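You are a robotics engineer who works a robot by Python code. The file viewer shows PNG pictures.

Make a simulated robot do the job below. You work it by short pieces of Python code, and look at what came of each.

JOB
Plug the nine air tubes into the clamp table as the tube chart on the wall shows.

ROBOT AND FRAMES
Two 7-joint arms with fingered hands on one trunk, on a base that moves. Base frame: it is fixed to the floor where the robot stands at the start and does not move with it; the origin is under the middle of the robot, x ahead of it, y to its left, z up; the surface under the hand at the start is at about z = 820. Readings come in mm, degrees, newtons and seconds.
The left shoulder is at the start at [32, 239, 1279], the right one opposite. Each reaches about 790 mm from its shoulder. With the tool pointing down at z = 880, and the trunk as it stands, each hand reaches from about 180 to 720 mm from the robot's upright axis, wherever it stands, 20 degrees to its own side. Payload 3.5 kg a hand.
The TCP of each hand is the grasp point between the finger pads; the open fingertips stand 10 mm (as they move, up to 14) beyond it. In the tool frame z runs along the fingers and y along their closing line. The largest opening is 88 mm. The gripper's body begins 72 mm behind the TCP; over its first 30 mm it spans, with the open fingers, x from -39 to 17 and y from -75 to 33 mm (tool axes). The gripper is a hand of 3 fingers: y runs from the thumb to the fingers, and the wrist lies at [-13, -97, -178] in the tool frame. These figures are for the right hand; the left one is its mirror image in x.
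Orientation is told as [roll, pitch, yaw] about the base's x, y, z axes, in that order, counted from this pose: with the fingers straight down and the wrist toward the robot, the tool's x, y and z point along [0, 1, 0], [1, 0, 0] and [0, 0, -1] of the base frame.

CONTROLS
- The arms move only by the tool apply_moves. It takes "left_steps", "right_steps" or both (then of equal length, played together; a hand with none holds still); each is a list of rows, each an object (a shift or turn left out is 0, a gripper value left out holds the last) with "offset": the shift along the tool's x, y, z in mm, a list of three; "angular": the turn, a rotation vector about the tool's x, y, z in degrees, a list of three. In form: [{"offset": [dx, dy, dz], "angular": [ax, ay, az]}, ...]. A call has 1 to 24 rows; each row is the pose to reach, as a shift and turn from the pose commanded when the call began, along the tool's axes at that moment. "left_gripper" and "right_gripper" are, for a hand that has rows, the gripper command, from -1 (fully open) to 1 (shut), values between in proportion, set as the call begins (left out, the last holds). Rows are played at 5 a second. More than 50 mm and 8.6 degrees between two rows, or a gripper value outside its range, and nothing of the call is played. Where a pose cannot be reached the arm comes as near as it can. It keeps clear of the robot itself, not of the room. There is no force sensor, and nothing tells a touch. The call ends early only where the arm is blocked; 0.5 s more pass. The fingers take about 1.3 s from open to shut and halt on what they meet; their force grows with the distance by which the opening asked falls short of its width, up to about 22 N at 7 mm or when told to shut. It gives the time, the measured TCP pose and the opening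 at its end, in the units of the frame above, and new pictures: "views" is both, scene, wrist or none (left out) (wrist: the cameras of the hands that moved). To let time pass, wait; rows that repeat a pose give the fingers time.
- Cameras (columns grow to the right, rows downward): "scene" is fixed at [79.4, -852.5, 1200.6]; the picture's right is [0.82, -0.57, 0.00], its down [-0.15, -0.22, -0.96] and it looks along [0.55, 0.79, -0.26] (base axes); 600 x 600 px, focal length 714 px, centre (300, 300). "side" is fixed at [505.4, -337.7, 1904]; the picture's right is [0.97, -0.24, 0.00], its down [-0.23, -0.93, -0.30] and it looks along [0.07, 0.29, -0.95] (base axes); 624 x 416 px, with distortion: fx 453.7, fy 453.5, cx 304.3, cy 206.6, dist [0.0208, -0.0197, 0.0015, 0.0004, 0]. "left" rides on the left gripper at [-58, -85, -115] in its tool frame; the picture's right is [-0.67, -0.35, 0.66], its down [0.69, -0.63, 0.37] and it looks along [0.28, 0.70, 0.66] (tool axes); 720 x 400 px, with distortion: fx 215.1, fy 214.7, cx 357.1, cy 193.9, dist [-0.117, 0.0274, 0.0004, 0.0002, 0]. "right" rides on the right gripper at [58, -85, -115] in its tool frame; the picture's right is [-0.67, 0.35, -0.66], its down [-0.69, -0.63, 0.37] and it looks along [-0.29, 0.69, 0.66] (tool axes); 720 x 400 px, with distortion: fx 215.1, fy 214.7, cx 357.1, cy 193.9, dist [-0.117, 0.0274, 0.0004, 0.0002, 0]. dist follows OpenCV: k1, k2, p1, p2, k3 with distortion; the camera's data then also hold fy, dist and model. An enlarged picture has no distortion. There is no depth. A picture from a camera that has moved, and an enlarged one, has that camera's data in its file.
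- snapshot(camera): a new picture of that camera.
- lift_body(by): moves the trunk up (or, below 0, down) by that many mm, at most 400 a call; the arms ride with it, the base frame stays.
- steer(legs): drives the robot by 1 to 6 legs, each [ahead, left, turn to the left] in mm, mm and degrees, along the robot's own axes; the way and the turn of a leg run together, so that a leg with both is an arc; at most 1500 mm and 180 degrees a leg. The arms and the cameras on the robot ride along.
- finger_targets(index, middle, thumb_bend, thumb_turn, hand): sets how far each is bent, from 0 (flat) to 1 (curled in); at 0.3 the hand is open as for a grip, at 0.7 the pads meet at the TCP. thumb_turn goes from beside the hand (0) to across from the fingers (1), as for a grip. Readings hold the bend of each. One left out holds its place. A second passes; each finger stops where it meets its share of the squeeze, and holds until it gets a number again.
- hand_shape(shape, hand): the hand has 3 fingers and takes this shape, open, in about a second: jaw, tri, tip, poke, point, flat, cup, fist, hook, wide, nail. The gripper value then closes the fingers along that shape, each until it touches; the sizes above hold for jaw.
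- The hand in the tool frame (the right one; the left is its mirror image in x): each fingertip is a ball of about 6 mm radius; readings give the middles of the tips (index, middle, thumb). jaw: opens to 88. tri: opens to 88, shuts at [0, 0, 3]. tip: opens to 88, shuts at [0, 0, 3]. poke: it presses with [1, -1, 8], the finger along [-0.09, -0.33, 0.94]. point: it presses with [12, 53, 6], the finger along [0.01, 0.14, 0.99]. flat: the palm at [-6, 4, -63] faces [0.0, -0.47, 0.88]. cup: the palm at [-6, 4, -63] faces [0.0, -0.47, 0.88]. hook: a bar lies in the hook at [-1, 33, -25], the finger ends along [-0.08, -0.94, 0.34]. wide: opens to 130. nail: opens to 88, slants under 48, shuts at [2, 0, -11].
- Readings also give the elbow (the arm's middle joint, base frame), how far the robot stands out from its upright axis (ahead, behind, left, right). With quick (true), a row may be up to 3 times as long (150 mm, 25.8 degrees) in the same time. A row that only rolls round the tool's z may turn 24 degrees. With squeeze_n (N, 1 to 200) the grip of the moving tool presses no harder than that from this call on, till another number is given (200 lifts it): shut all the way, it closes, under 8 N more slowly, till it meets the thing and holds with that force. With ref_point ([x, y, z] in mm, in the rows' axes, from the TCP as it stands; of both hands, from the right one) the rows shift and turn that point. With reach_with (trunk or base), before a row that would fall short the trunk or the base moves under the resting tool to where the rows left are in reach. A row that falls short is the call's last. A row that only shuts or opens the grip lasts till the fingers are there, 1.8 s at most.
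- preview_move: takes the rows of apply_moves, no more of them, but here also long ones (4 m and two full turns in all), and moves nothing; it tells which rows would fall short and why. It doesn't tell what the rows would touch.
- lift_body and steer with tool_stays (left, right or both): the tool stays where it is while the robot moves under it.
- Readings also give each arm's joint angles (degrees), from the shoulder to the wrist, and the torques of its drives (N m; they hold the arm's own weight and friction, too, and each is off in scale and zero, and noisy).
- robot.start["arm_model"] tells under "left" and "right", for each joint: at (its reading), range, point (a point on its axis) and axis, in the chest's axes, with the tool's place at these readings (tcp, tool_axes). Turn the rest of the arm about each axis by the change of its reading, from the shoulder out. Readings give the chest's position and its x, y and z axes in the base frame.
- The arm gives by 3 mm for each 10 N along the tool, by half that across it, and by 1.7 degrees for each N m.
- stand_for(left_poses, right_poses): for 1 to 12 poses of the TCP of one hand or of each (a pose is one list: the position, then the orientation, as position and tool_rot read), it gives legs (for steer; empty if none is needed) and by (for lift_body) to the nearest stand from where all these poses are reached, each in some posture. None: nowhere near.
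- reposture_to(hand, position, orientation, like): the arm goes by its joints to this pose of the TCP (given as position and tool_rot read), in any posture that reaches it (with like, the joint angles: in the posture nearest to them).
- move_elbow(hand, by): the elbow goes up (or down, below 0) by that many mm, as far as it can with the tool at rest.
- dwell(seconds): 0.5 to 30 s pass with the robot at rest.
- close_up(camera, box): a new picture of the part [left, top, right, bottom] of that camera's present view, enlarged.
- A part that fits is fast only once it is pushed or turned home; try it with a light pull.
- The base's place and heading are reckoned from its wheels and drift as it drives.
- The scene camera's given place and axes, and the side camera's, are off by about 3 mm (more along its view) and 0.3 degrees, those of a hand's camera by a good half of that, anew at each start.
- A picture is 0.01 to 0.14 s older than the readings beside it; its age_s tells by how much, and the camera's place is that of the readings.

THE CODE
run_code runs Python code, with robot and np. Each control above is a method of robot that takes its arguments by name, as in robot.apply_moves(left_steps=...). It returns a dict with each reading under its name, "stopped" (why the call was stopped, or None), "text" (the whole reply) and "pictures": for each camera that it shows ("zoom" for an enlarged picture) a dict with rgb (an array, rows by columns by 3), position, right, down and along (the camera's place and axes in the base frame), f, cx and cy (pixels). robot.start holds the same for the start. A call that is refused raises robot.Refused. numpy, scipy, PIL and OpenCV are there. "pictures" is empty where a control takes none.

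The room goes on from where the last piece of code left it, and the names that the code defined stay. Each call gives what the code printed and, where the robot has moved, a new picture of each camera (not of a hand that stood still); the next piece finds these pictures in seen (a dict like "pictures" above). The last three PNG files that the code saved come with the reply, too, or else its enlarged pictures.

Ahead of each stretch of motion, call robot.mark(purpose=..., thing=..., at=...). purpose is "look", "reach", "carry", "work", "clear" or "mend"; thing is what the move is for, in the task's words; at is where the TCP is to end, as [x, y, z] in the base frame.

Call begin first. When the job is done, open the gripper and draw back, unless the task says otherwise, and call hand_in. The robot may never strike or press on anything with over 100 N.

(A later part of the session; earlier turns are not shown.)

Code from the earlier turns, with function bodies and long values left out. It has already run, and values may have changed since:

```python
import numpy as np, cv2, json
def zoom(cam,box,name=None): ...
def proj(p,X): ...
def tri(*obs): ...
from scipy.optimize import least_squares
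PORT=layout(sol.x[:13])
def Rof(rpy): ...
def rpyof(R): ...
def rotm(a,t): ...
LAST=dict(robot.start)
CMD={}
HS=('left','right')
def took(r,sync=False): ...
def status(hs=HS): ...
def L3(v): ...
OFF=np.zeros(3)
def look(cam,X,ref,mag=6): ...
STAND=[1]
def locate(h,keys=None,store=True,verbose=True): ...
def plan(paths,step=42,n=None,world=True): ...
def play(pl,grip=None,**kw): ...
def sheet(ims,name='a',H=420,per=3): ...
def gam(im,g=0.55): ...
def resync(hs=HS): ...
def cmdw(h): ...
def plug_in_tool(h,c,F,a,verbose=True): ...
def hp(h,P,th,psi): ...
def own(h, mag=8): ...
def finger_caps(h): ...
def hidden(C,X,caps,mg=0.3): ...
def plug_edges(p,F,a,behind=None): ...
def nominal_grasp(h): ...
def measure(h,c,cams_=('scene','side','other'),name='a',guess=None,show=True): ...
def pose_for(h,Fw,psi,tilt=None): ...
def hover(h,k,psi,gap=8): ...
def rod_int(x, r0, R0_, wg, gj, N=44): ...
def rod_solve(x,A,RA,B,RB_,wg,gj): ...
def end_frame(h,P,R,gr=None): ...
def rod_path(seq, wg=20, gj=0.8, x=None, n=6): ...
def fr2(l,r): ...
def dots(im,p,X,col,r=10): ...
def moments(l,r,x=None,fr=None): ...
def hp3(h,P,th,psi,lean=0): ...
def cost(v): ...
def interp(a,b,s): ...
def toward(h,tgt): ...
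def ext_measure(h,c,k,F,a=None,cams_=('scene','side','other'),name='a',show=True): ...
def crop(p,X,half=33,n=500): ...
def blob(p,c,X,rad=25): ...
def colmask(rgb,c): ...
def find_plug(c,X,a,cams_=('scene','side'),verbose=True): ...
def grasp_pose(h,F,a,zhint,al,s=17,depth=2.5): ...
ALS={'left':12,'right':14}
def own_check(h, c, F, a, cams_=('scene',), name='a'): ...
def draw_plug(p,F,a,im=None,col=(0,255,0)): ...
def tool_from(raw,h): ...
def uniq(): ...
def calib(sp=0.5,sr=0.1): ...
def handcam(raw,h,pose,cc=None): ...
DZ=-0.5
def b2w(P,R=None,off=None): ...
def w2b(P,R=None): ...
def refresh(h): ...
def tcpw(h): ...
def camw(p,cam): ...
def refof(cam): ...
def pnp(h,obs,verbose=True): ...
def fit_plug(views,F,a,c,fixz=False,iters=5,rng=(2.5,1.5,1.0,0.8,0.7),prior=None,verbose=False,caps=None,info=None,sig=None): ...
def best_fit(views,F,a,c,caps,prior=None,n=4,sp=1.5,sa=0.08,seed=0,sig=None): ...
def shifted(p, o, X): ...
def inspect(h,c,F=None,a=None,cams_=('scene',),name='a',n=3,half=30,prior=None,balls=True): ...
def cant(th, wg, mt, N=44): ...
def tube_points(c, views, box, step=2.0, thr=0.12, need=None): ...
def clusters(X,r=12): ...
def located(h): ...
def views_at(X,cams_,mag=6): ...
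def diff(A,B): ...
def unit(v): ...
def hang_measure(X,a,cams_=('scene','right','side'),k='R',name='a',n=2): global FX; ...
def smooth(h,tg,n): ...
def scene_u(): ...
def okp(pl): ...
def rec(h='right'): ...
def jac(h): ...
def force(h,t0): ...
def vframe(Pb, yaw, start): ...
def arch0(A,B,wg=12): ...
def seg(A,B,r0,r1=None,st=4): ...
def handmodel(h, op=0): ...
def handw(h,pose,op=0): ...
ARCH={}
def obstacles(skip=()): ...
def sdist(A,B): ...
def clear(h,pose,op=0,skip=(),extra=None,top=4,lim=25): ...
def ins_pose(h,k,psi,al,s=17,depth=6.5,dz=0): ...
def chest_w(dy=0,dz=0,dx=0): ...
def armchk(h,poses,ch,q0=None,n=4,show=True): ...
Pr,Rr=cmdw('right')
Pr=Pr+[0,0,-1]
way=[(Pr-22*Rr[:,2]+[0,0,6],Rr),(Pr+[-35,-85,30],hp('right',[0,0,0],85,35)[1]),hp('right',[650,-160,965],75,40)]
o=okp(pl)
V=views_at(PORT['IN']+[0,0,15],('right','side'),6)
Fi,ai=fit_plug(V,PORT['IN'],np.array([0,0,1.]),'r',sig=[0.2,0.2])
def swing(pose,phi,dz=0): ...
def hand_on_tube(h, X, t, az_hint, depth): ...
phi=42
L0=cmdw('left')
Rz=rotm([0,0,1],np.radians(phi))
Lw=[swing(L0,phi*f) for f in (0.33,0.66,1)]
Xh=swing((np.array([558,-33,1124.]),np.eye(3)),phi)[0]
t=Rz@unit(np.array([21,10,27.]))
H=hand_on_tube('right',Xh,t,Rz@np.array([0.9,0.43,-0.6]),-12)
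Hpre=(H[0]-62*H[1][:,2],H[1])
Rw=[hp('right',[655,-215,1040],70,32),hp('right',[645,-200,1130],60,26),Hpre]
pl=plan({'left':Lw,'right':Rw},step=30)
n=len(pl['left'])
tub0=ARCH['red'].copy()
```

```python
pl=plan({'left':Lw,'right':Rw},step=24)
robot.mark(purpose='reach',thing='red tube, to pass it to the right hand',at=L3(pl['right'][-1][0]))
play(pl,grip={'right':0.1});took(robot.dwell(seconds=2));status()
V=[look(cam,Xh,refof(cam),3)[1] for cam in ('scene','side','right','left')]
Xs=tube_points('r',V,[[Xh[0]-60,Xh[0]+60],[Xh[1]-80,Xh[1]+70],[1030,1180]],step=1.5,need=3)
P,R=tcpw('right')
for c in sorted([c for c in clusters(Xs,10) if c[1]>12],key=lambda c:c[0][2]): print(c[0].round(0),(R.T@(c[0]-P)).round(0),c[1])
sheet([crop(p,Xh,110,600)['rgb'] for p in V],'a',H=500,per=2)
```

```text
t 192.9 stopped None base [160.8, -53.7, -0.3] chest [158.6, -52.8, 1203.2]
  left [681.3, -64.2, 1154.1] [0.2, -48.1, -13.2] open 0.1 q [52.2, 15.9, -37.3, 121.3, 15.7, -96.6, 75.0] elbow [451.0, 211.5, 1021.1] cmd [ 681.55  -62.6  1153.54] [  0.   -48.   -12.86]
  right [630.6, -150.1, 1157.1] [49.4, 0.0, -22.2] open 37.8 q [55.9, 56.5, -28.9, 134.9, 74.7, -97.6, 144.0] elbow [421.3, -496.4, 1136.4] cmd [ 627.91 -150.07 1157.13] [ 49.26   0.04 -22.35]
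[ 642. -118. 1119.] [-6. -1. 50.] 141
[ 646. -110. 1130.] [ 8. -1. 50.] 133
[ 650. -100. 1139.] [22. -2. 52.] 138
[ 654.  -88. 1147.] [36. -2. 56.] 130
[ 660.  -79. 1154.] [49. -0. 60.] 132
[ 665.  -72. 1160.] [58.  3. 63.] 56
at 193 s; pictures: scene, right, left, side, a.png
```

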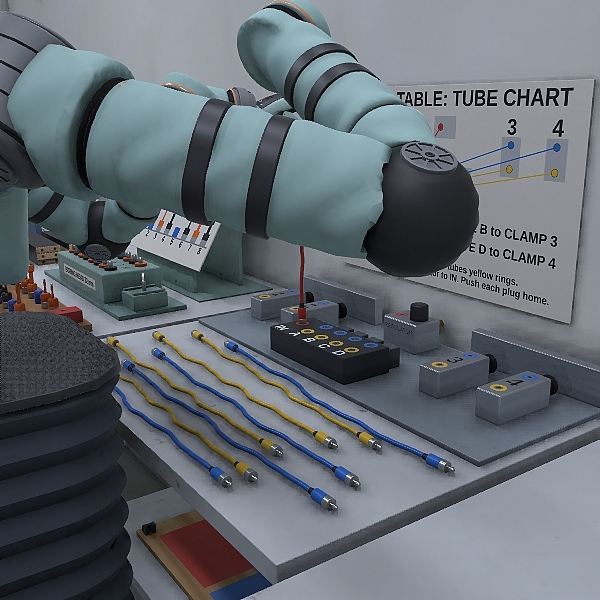

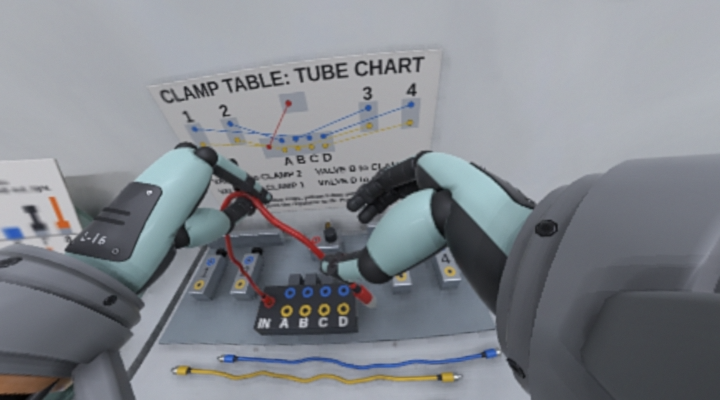

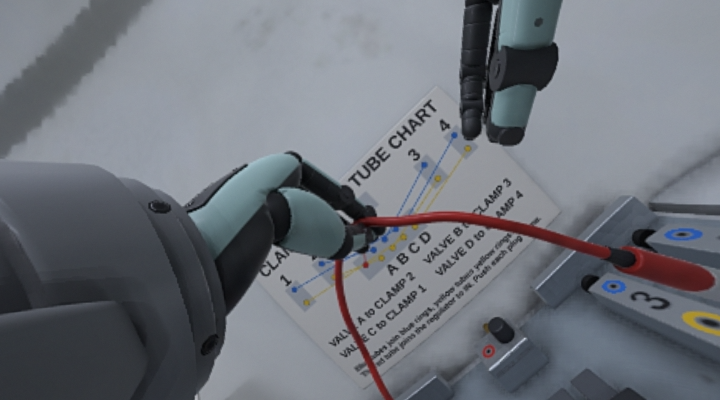

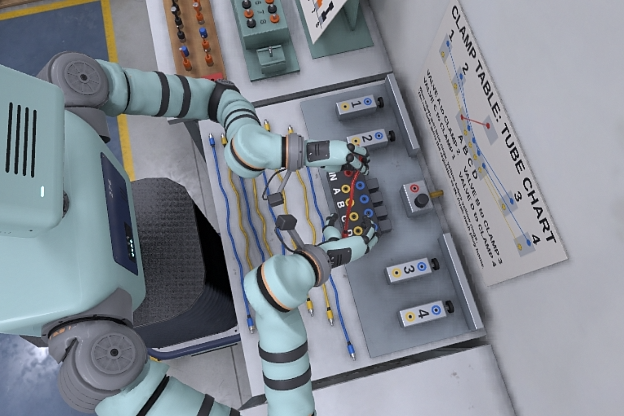

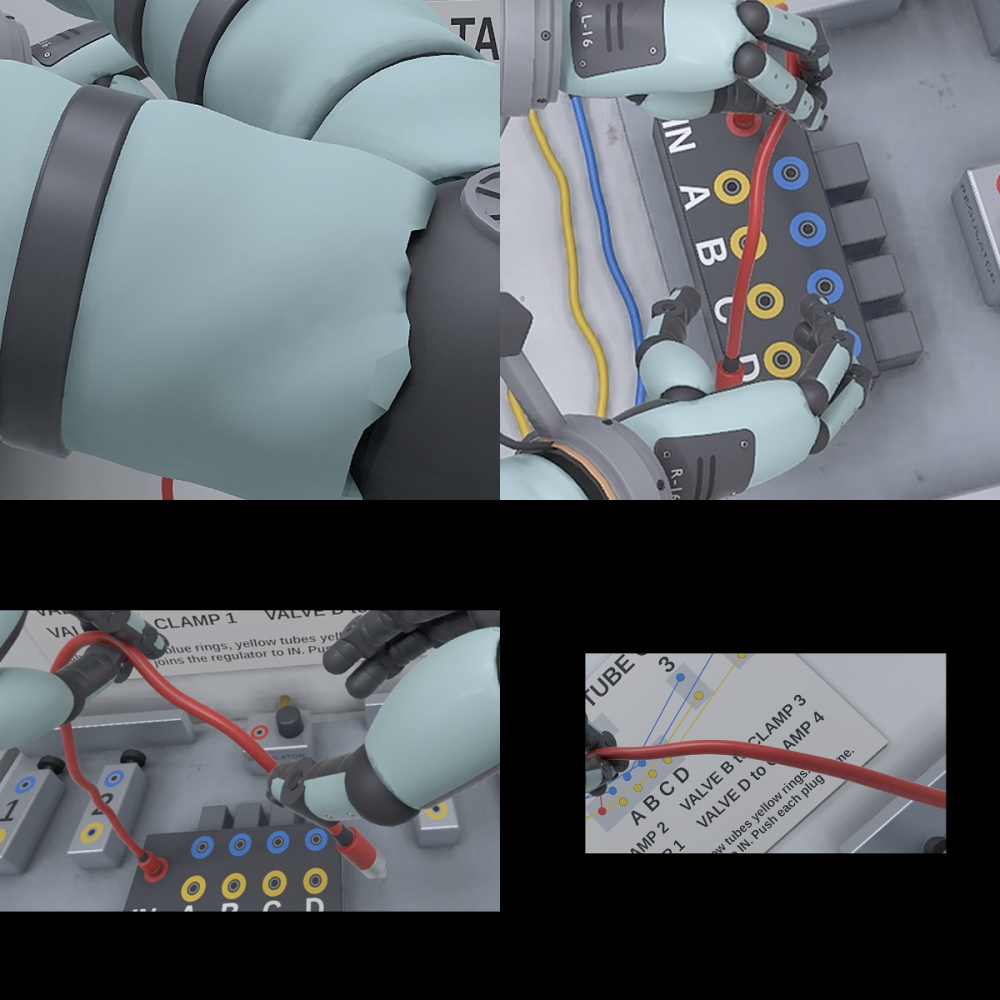

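```python
Pc,Rc=CMD['right'];tg=(Pc+Rc@[14,-1,64],Rc)
pl=plan({'right':[tg]},step=22,world=False);print(okp(pl),clear('right',b2w(*tg),op=14,skip=('red',),extra={'left':handw('left',cmdw('left'),-4)[0]},lim=60))
robot.mark(purpose='reach',thing='red tube',at=L3(tg[0]))
play(pl);play({'right':[CMD['right']]},grip={'right':1},squeeze_n=5);status(('right',));print(LAST['right_fingertips'])
X=tcpw('right')[0]
V=[look(cam,X,refof(cam),5)[1] for cam in ('side','right','left')]
sheet([crop(p,X,55,600)['rgb'] for p in V],'a',H=500)
```

```text
(True, 'every row is in reach') [(27.1, 'thumb', 'left')]
t 196.2 stopped None base [160.8, -53.7, -0.3] chest [158.8, -52.5, 1203.2]
  right [648.2, -95.0, 1124.4] [49.5, 0.1, -22.3] open 0.1 q [58.6, 45.1, -38.0, 128.7, 64.2, -99.6, 146.2] elbow [452.7, -445.8, 1105.5] cmd [ 648.87  -96.39 1125.97] [ 49.26   0.04 -22.35]
[[6.3, 2.3, 2.7], [-9.6, -0.3, 3.7], [0.7, -5.7, 4.0]]
at 197 s; pictures: scene, right, side, a.png
```

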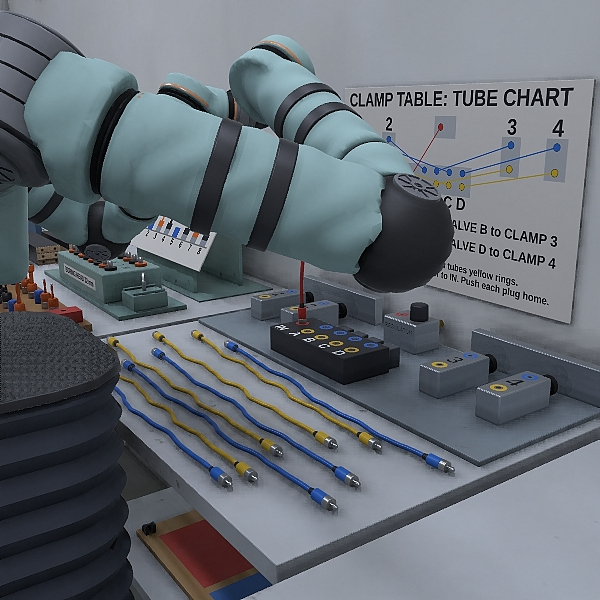

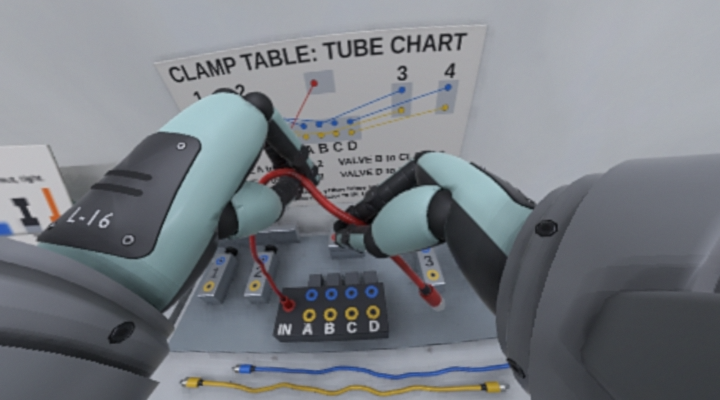

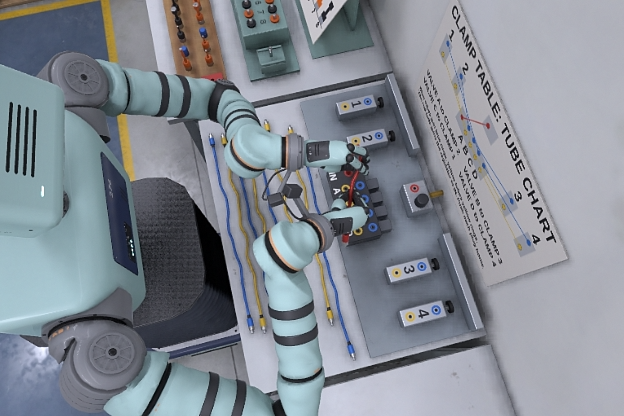

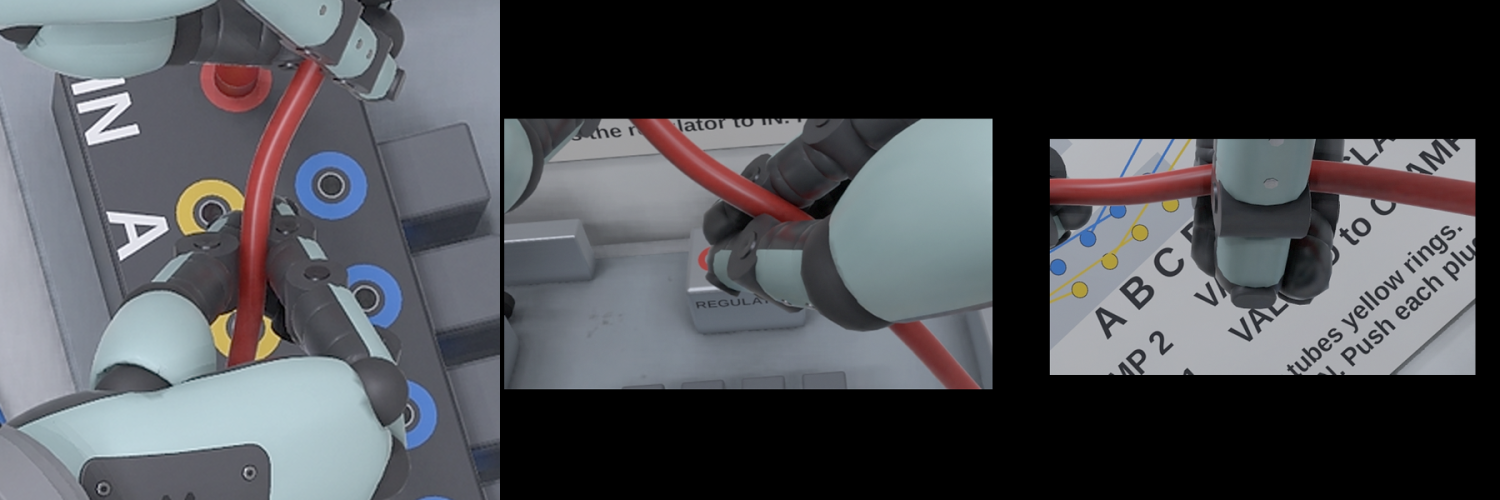

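```python
L0=cmdw('left');R0_=cmdw('right');ALS['left']=14
def polar(az,r,z): return np.array([PORT['IN'][0]+r*np.cos(np.radians(az)),PORT['IN'][1]+r*np.sin(np.radians(az)),z])
L1=(L0[0]-30*L0[1][:,2],L0[1])
L2=(L0[0]+[-48,22,15],Rof([-10,-42,-12]))
L3_=(np.array([625,-30,1110.]),Rof([-40,-20,15]))
L4=hp('left',[655,-25,1025],80,48)
Rw=[(polar(262,150,1118),Rof([51,0,-10])),(polar(281,158,1095),Rof([54,0,5])),(polar(299,168,1062),Rof([58,0,18]))]
pa=plan({'left':[L1,L2,L3_,L4]},step=26)['left'];pb=plan({'right':Rw},n=len(pa)-3)['right']
pl={'left':[CMD['left']]*3+pa,'right':[CMD['right']]*6+pb}
print(okp(pl),len(pl['left']))
for lp,rp in zip(pl['left'][3:],pl['right'][3:]):
    Lp=b2w(*lp);Rp=b2w(*rp);h_=Rp[0]-8*Rp[1][:,2];u=h_-PORT['IN'];u[2]=0
    ARCH['red']=np.array([PORT['IN']+[0,0,34],PORT['IN']+[0,0,130]+0.03*u,PORT['IN']+0.2*u+[0,0,(h_[2]-867)*0.7+60],PORT['IN']+0.6*u+[0,0,h_[2]-867+35],h_,h_+0.4*u-[0,0,100]])
    print(Lp[0].round(0),clear('left',Lp,op=12,extra={'right':handw('right',Rp,-4)[0]},lim=50,top=3))
```

```text
(True, 'every row is in reach') 25
[ 674.  -61. 1164.] [(3.7, 'thumb', 'tube red'), (27.4, 'thumb', 'right')]
[ 656.  -55. 1173.] [(11.1, 'middle', 'tube red'), (36.2, 'thumb', 'right')]
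[ 643.  -47. 1171.] [(8.5, 'middle', 'tube red'), (42.5, 'thumb', 'right')]
[ 635.  -41. 1168.] [(13.4, 'middle', 'tube red')]
[ 632.  -38. 1164.] [(19.7, 'middle', 'tube red')]
[ 630.  -36. 1159.] [(25.0, 'index', 'tube red')]
[ 629.  -35. 1151.] [(31.1, 'index', 'tube red')]
[ 627.  -33. 1143.] [(36.5, 'middle', 'tube red')]
[ 626.  -32. 1135.] [(41.5, 'middle', 'tube red')]
[ 625.  -31. 1125.] [(46.1, 'middle', 'tube red')]
[ 625.  -31. 1117.] [(48.5, 'middle', 'tube red')]
[ 625.  -30. 1108.] []
[ 626.  -29. 1100.] []
[ 627.  -28. 1091.] []
[ 629.  -28. 1083.] []
[ 632.  -27. 1074.] []
[ 635.  -26. 1065.] []
[ 639.  -26. 1055.] []
[ 644.  -25. 1046.] [(48.2, 'index', 'tube red')]
[ 649.  -25. 1036.] [(45.0, 'index', 'tube red')]
[ 653.  -25. 1029.] [(42.3, 'index', 'tube red')]
[ 655.  -25. 1025.] [(40.8, 'index', 'tube red')]
at 197 s; pictures: scene, side
```

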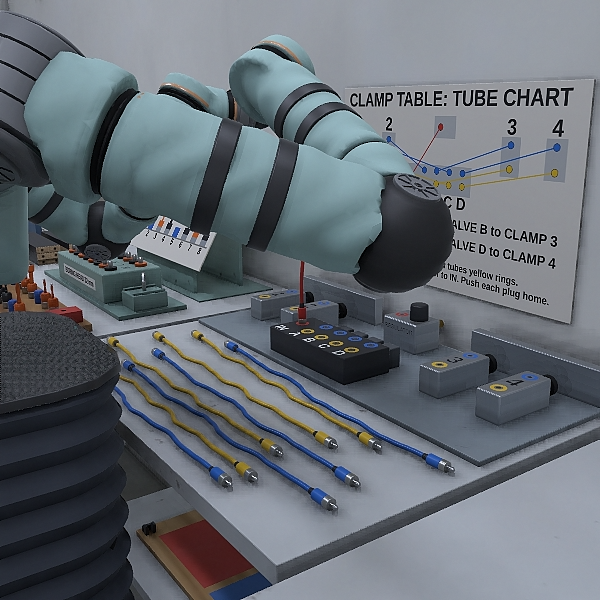

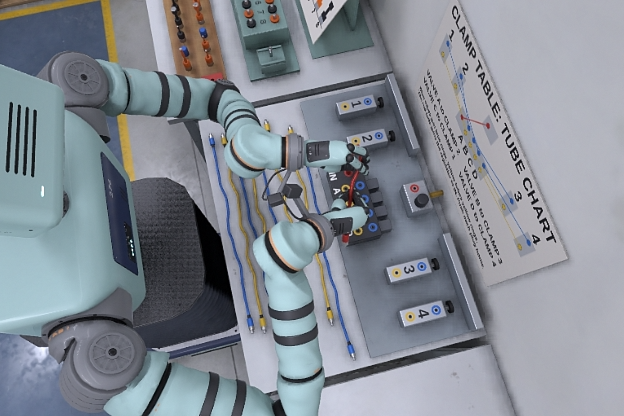

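```python
robot.mark(purpose='clear',thing='red tube (left hand lets go)',at=L3(pl['left'][6][0]))
play({'left':pl['left'][:7]},grip={'left':0.3});status(('left',))
rest={'left':pl['left'][7:],'right':pl['right'][7:]}
```

```text
t 200.2 stopped None base [160.8, -53.7, -0.3] chest [158.4, -52.4, 1203.6]
  left [633.1, -42.8, 1169.9] [-9.9, -42.4, -11.7] open 30.3 q [47.8, 13.6, -27.8, 133.0, 32.5, -107.1, 74.0] elbow [430.4, 208.1, 1003.9] cmd [ 633.66  -40.88 1168.71] [ -9.78 -42.14 -11.85]
at 200 s; pictures: scene, left, side
```

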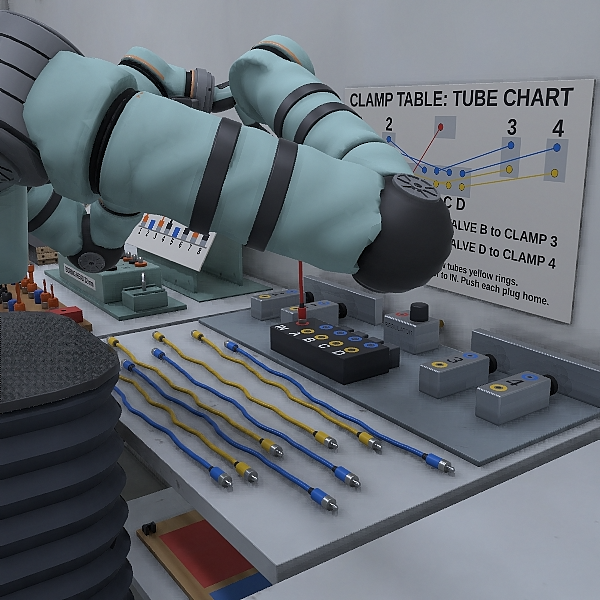

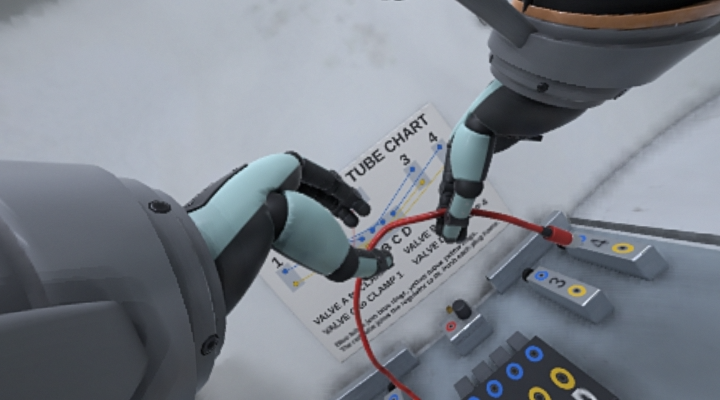

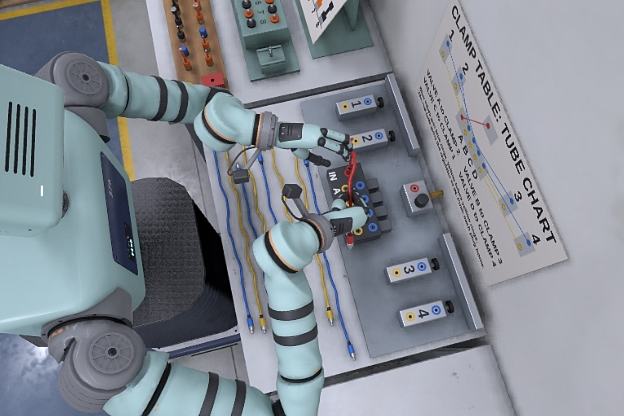

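```python
robot.mark(purpose='carry',thing='red tube free end toward the regulator',at=L3(rest['right'][-1][0]))
play(rest);took(robot.dwell(seconds=2));status()
```

```text
t 206.4 stopped None base [160.8, -53.7, -0.3] chest [158.9, -52.5, 1202.9]
  left [654.0, -25.9, 1026.4] [-66.0, 0.1, 47.7] open 30.3 q [24.8, 9.3, -37.2, 122.9, 0.3, -93.1, 143.4] elbow [324.8, 210.1, 924.2] cmd [ 653.73  -25.3  1025.5 ] [-66.     0.    48.14]
  right [787.7, -110.6, 1061.7] [58.0, 0.2, 18.6] open 0.1 q [61.5, 31.7, -27.2, 62.3, 114.9, -67.9, 36.8] elbow [477.9, -384.1, 1091.7] cmd [ 787.47 -109.6  1062.5 ] [58.   -0.   18.14]
at 206 s; pictures: scene, right, left, side
```

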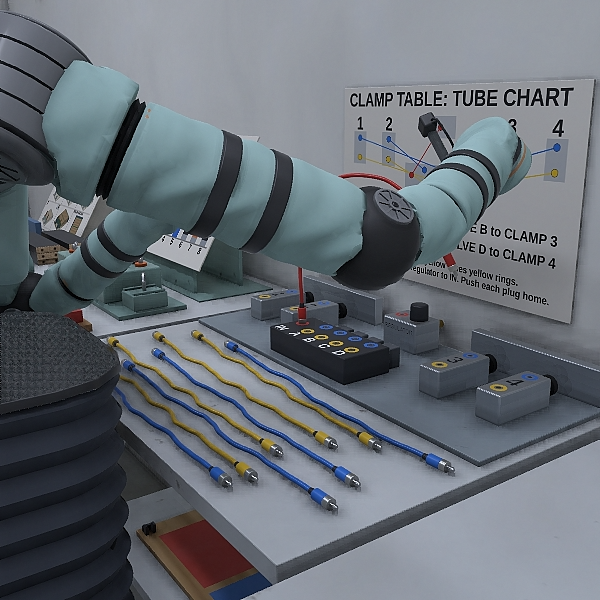

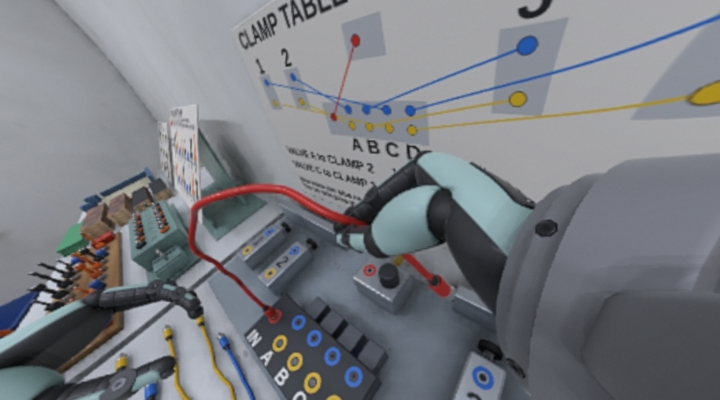

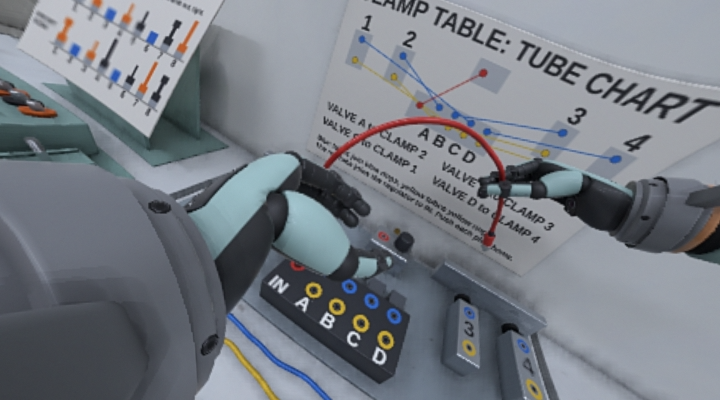

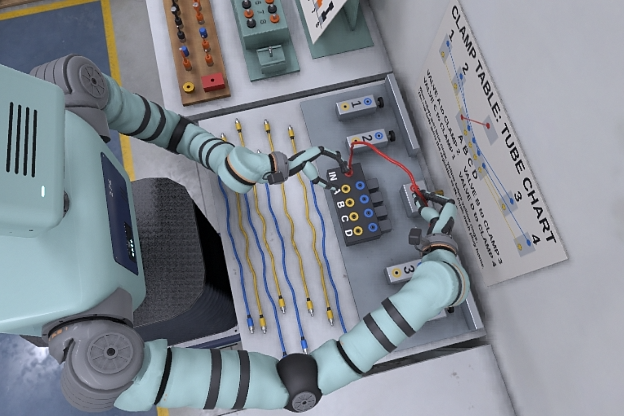

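```python
print(robot.start['stands out'],LAST['stands out'])
a1=zoom('scene',[0,380,330,600])['rgb'];a2=zoom('side',[60,150,330,416])['rgb']
sheet([gam(a1,0.55),gam(a2,0.6)],'a',H=640)
sheet([gam(robot.start['pictures'][c]['rgb'],0.6) for c in ('scene','side')],'b',H=640)
sheet([gam(robot.start['pictures'][c]['rgb'],0.7) for c in ('left','right')],'c',H=440)
```

```text
[587.0, 230.0, 302.0, 310.0] [684.0, 262.0, 333.0, 409.0]
at 206 s; pictures: a.png, b.png, c.png
```

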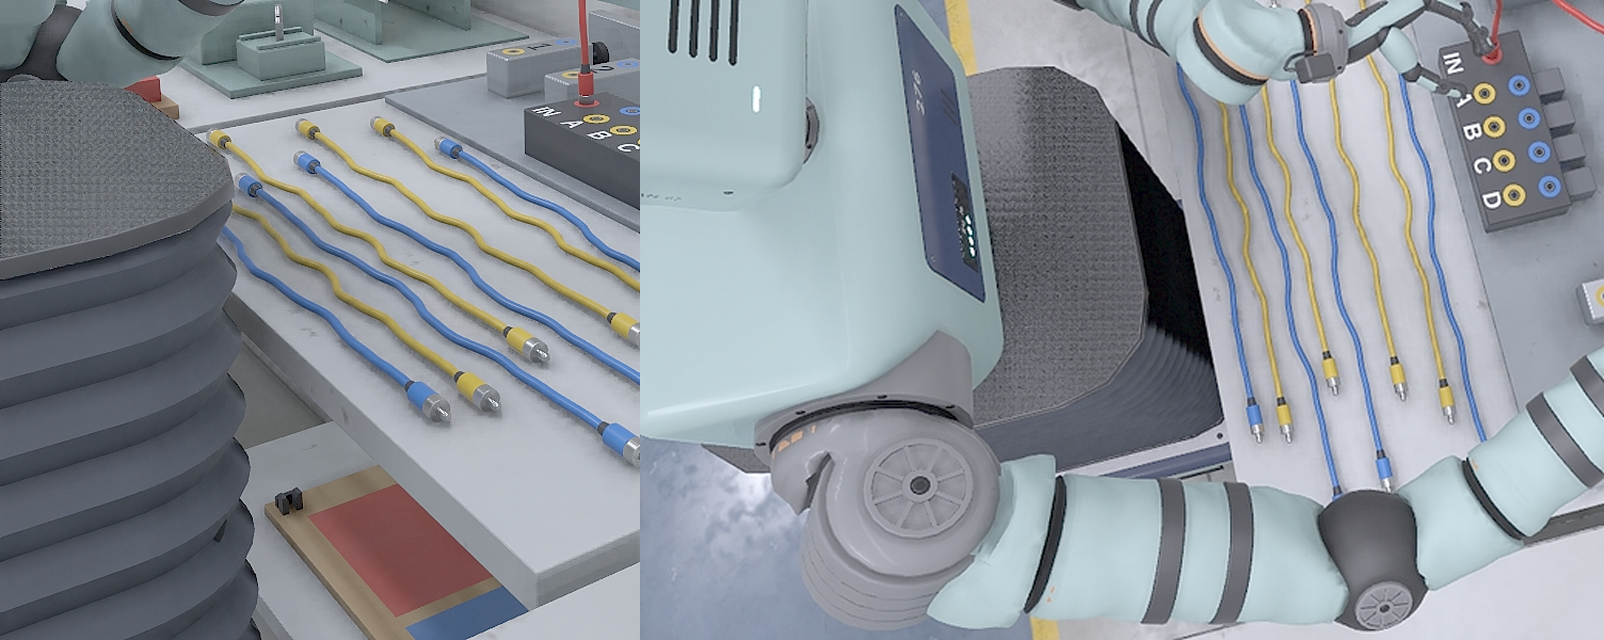

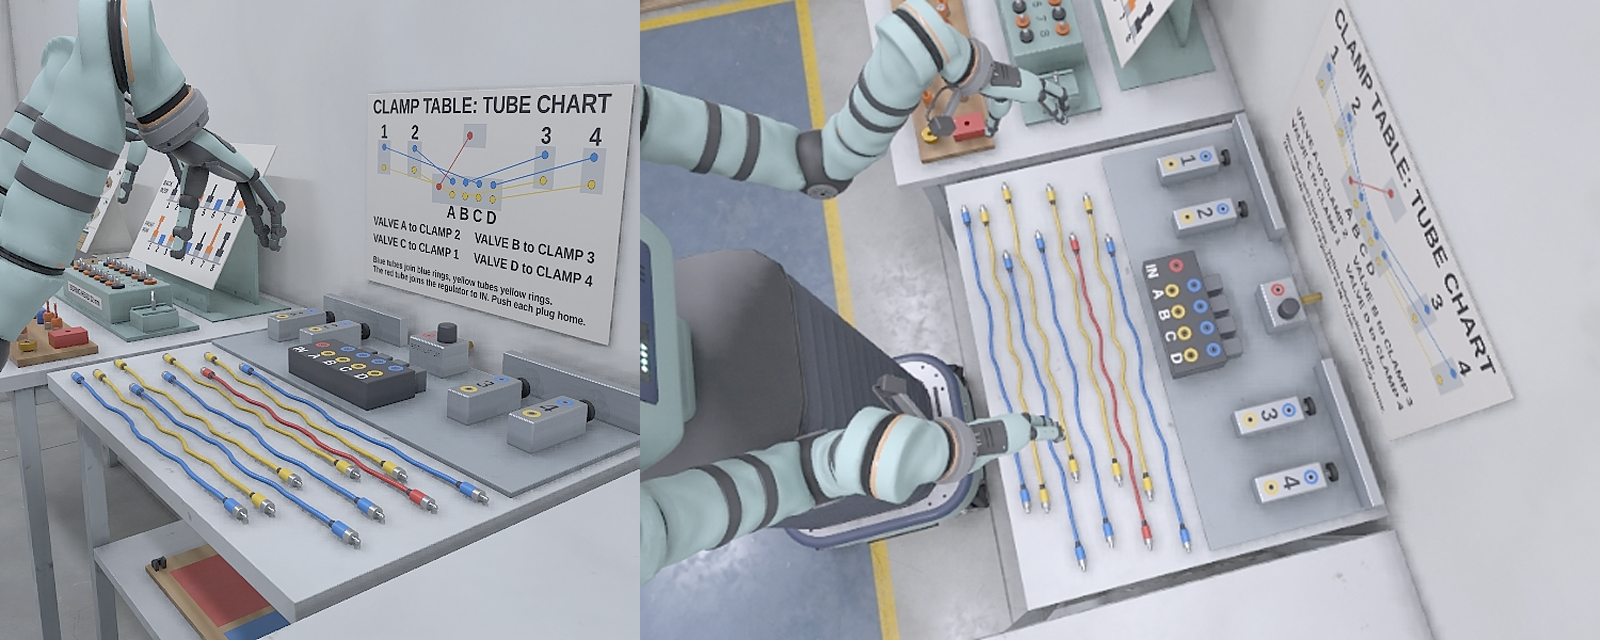

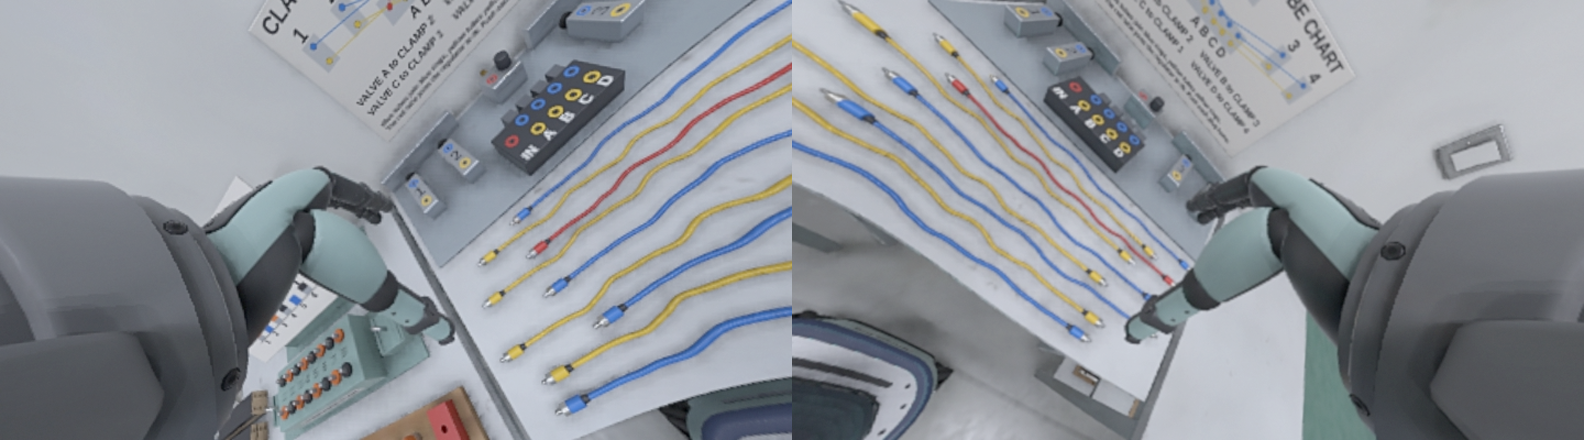

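```python
robot.mark(purpose='reach',thing='red tube free plug (shift the base)',at=L3(CMD['left'][0]+[0,-105,0]))
r=took(robot.steer(legs=[[0,-105,0]],tool_stays='right'));print(r['stopped']);resync();STAND[0]=2;status()
obs={h:locate(h,verbose=False) for h in HS};print({h:len(o) for h,o in obs.items()})
def fit_off(sp=0.7):
    U=[u for u in uniq() if u[1]==STAND[0] and len(u[2])>=3]
    def rs(v):
        r=[];ds=v[3:].reshape(-1,3)
        for (h,stn,ob,pose),d in zip(U,ds):
            P,R=b2w(*pose,off=v[:3]);base=handcam(ob[0][1],h,(P+d+[0,0,DZ],R))
            for k,raw,uv in ob:
                q=dict(base);q.update(f=raw['f'],cx=raw['cx'],cy=raw['cy']);r+=list((proj(q,PORT[k])-uv)/(0.6+0.1*q['f']/np.linalg.norm(PORT[k]-q['position'])))
            r+=list(d/sp)
        return np.r_[r,(v[:3]-OFF)/[8,8,1]]
    so=least_squares(rs,np.r_[OFF,np.zeros(3*len(U))],loss='soft_l1');print('OFF',so.x[:3],len(U),so.x[3:].round(1));return so.x[:3]
newoff=fit_off()
```

```text
None
t 209.0 stopped None base [161.3, -155.4, 0.4] chest [158.6, -158.8, 1203.3]
  left [654.2, -132.8, 1026.4] [-66.0, 0.0, 47.7] open 30.3 q [24.7, 9.4, -37.2, 122.9, 0.3, -93.0, 143.4] elbow [322.4, 103.1, 927.4] cmd [ 654.2 -132.8 1026.4] [-66.    0.   47.7]
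  right [789.2, -111.6, 1061.4] [58.0, 0.1, 18.5] open 0.1 q [67.3, 21.2, -32.5, 58.0, 104.9, -59.3, 41.0] elbow [492.7, -429.1, 1103.5] cmd [ 789.2 -111.6 1061.4] [58.   0.1 18.5]
{'left': 9, 'right': 14}
OFF [ 1.22 -0.28 -0.27] 2 [-0.8  0.2 -0.1  0.8 -0.2  0.8]
at 209 s; pictures: scene, left, side, 1754_zoom.png, 1755_zoom.png, 1756_zoom.png
```

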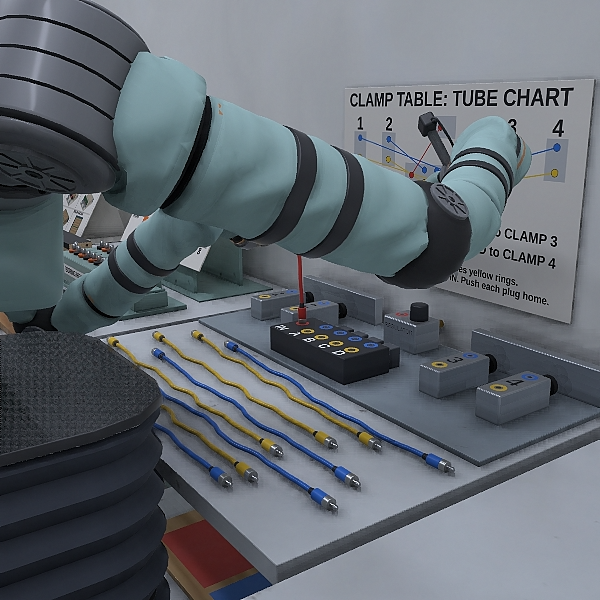

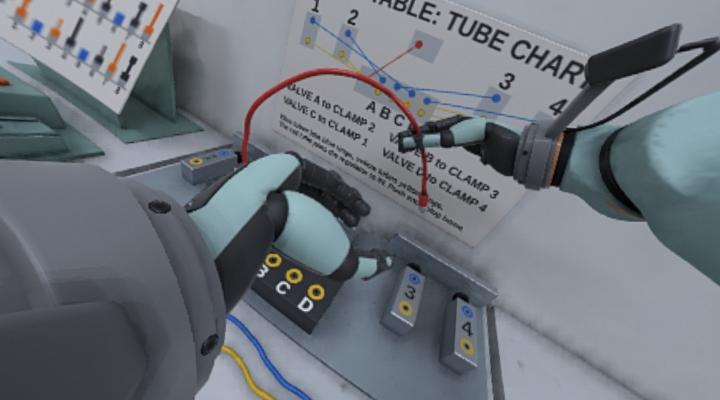

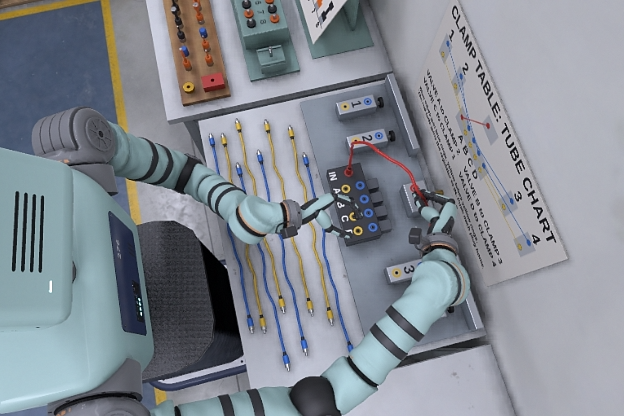

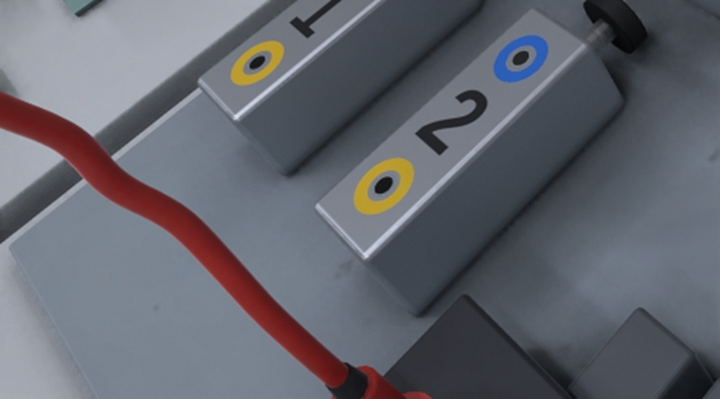

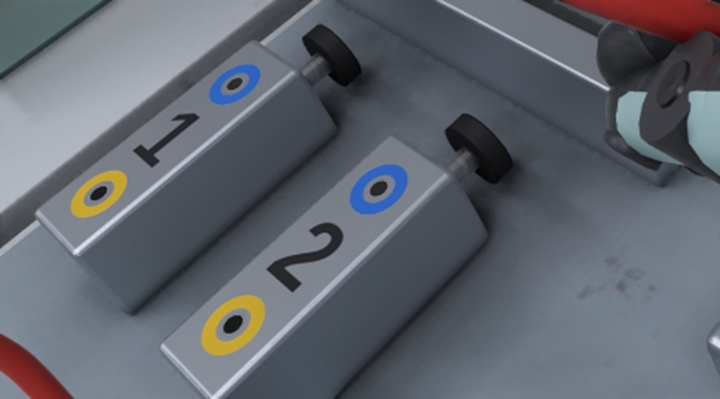

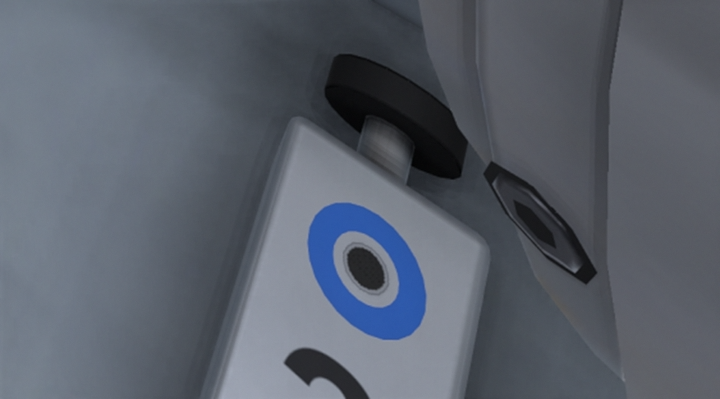

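```python
OFF=newoff
pl_,pr_=refof('left'),refof('right')
X,e=tri((pl_,424,202),(pr_,437,284));print(X,e)
a0=unit(np.array([-0.15,0.25,1.]))
F,a=hang_measure(X,a0,cams_=('left','right'),n=3)
for psi in (40,50,58):
    zh=Rof([-90,0,psi])[:,2];G=grasp_pose('left',F,a,zh,14,s=17.5,depth=3.0)
    print(psi,G[0].round(1),rpyof(G[1]).round(1),clear('left',G,op=10,skip=('red',),extra={'right':handw('right',tcpw('right'),-4)[0]},lim=60))
    I=ins_pose('left','R',58,14,s=15,dz=-4)
    print('   ',okp(plan({'left':[(G[0]-35*G[1][:,2],G[1]),G,(I[0]+[0,0,40],I[1]),I]},step=30)))
```

```text
[ 818.2  -167.16  992.64] [3.19, 3.19]
score 67/90 F [ 822.77 -173.57  978.39] tilt [-14.54  23.53] tip-port [ -21.65 -133.21   92.71] [ 0.04 -0.03 -0.03  0.03]
40 [ 816.6 -164.   992.9] [-104.5    4.5   40. ] [(31.9, 'wrist', 'valve'), (51.1, 'flange', 'valve'), (53.9, 'palm', 'right')]
    (False, "left hand would fall short: row 8, 9, 10 (row 8: the arm would meet the robot's body; short by 12.0 mm and 3.0 degrees; another posture of the arm reaches the last pose; with reach_with the robot looks for a place from which the rows are in reach)")
50 [ 816.2 -164.4  993. ] [-103.3    9.8   50. ] [(48.5, 'wrist', 'valve'), (54.1, 'index', 'right'), (59.6, 'flange', 'valve')]
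    (False, "left hand would fall short: row 7, 8, 9, 10 (row 7: the arm would meet the robot's body; short by 6.0 mm and 2.0 degrees; another posture of the arm reaches the last pose; with reach_with the robot looks for a place from which the rows are in reach)")
58 [ 815.9 -164.7  993.1] [-101.6   13.7   58. ] [(54.4, 'index', 'right')]
    (False, "left hand would fall short: row 7, 8, 9, 10, 11 (row 7: the arm would meet the robot's body; short by 7.0 mm and 2.0 degrees; another posture of the arm reaches the last pose; with reach_with the robot looks for a place from which the rows are in reach)")
at 209 s; pictures: scene, side, a.png
```

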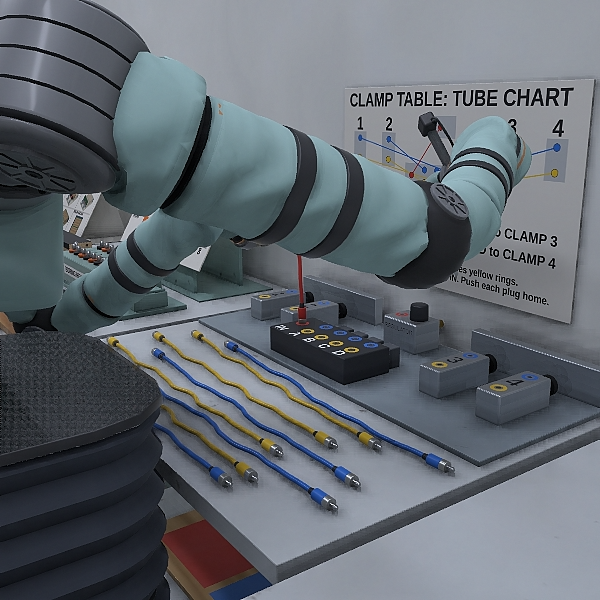

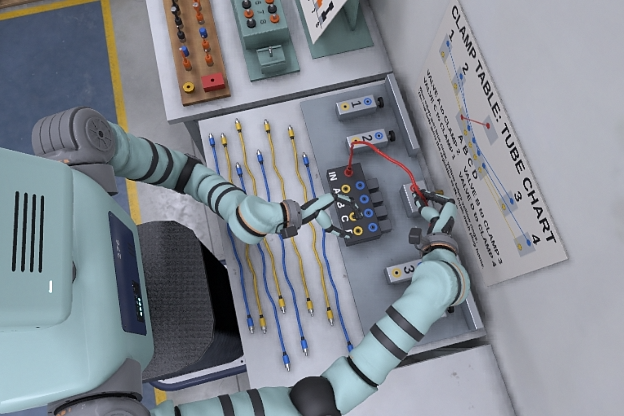

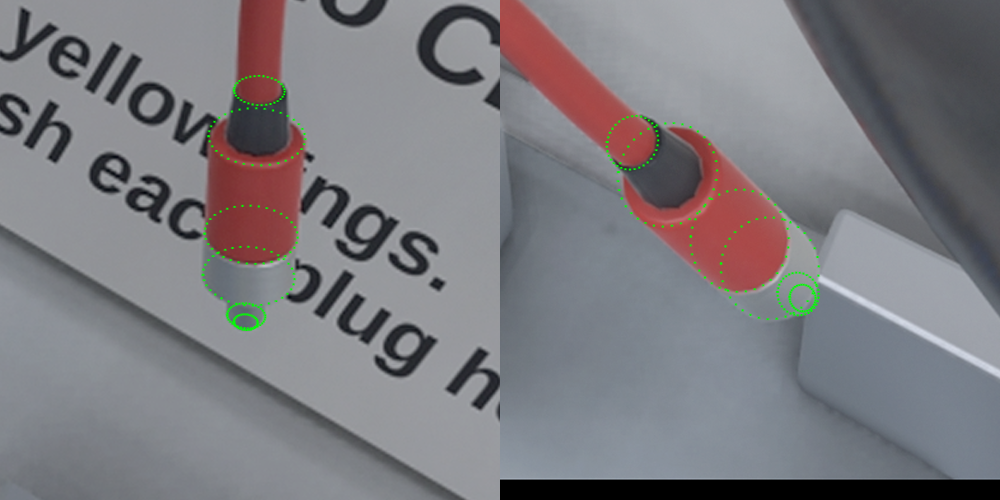

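```python
for Fg,tl in (([815,-130,965],18),([815,-120,955],10),([825,-95,955],12),([800,-125,960],14)):
    Fg=np.array(Fg,float);u=PORT['IN']-Fg;u[2]=0;ag=unit(unit(u)*np.tan(np.radians(tl))+[0,0,1])
    for psi in (45,55):
        zh=Rof([-90,0,psi])[:,2];G=grasp_pose('left',Fg,ag,zh,14,s=17.5,depth=3.0)
        I=ins_pose('left','R',56,14,s=15,dz=-4)
        pl={'left':[w2b(*p) for p in [(G[0]-35*G[1][:,2],G[1]),G,(I[0]+[0,0,40],I[1]),I]]}
        o=okp(pl);print(Fg,tl,psi,rpyof(G[1]).round(0),o[1][:150])
```

```text
[ 815. -130.  965.] 18 45 [-94.   4.  45.] every row is in reach
[ 815. -130.  965.] 18 55 [-93.   7.  55.] every row is in reach
[ 815. -120.  955.] 10 45 [-86.   2.  45.] every row is in reach
[ 815. -120.  955.] 10 55 [-85.   4.  55.] every row is in reach
[825. -95. 955.] 12 45 [-88.   1.  45.] every row is in reach
[825. -95. 955.] 12 55 [-88.   3.  55.] every row is in reach
[ 800. -125.  960.] 14 45 [-90.   4.  45.] every row is in reach
[ 800. -125.  960.] 14 55 [-89.   6.  55.] every row is in reach
at 209 s; pictures: scene, side
```

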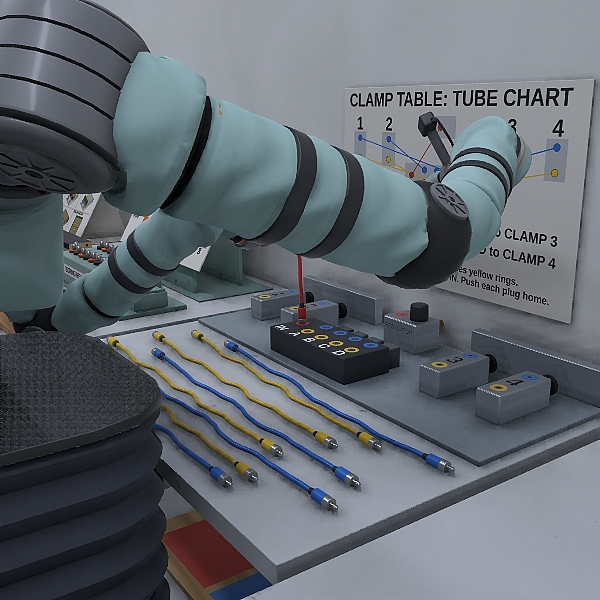

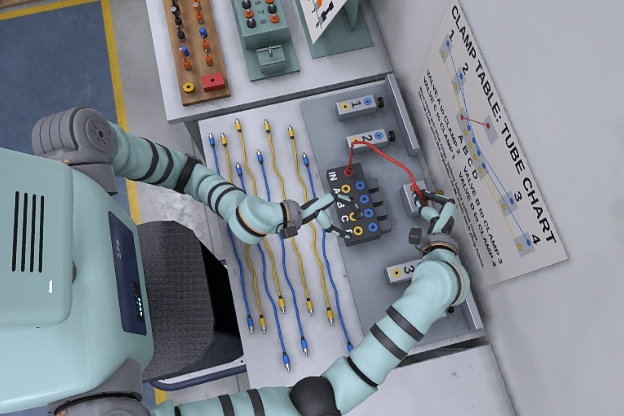

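```python
Rt_=(polar(309,138,1040),Rof([64,0,24]))
Fg=np.array([822,-108,950.]);u=PORT['IN']-Fg;u[2]=0;ag=unit(unit(u)*np.tan(np.radians(15))+[0,0,1])
G=grasp_pose('left',Fg,ag,Rof([-90,0,47])[:,2],14,s=17.5,depth=3.0);pre=(G[0]-52*G[1][:,2],G[1])
pl=plan({'left':[pre],'right':[Rt_]},step=24);o=okp(pl);print(o)
print(clear('left',pre,op=12,skip=('red',),extra={'right':handw('right',Rt_,-4)[0]},lim=60),clear('right',Rt_,op=-4,skip=('red',),lim=60))
if o[0]:
    robot.mark(purpose='reach',thing='red tube free plug',at=L3(pl['left'][-1][0]))
    play(pl,grip={'left':0.38});took(robot.dwell(seconds=3));status()
    V=[look(c,Fg+17*ag,refof(c),3)[1] for c in ('left','right')]
    sheet([crop(p,Fg+17*ag,60)['rgb'] for p in V],'b',H=500)
```

```text
(True, 'every row is in reach')
[(50.0, 'index', 'right'), (51.4, 'flange', 'valve'), (56.2, 'flange', 'plug IN'), (57.4, 'wrist', 'valve')] []
t 215.0 stopped None base [161.3, -155.2, 0.4] chest [159.8, -156.9, 1202.8]
  left [777.7, -62.7, 966.8] [-90.6, 2.1, 47.1] open 26.9 q [23.3, 9.6, -21.2, 89.4, -38.6, -29.5, 159.2] elbow [324.2, 110.6, 926.1] cmd [778.01 -66.1  966.6 ] [-90.83   2.31  47.27]
  right [790.3, -68.3, 1041.9] [63.9, 0.1, 24.3] open 0.1 q [72.4, 10.1, -25.6, 36.1, 115.4, -64.1, 22.7] elbow [500.6, -363.9, 1109.9] cmd [ 792.8   -69.22 1040.5 ] [64.    0.   24.27]
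at 215 s; pictures: scene, right, left, side, b.png
```

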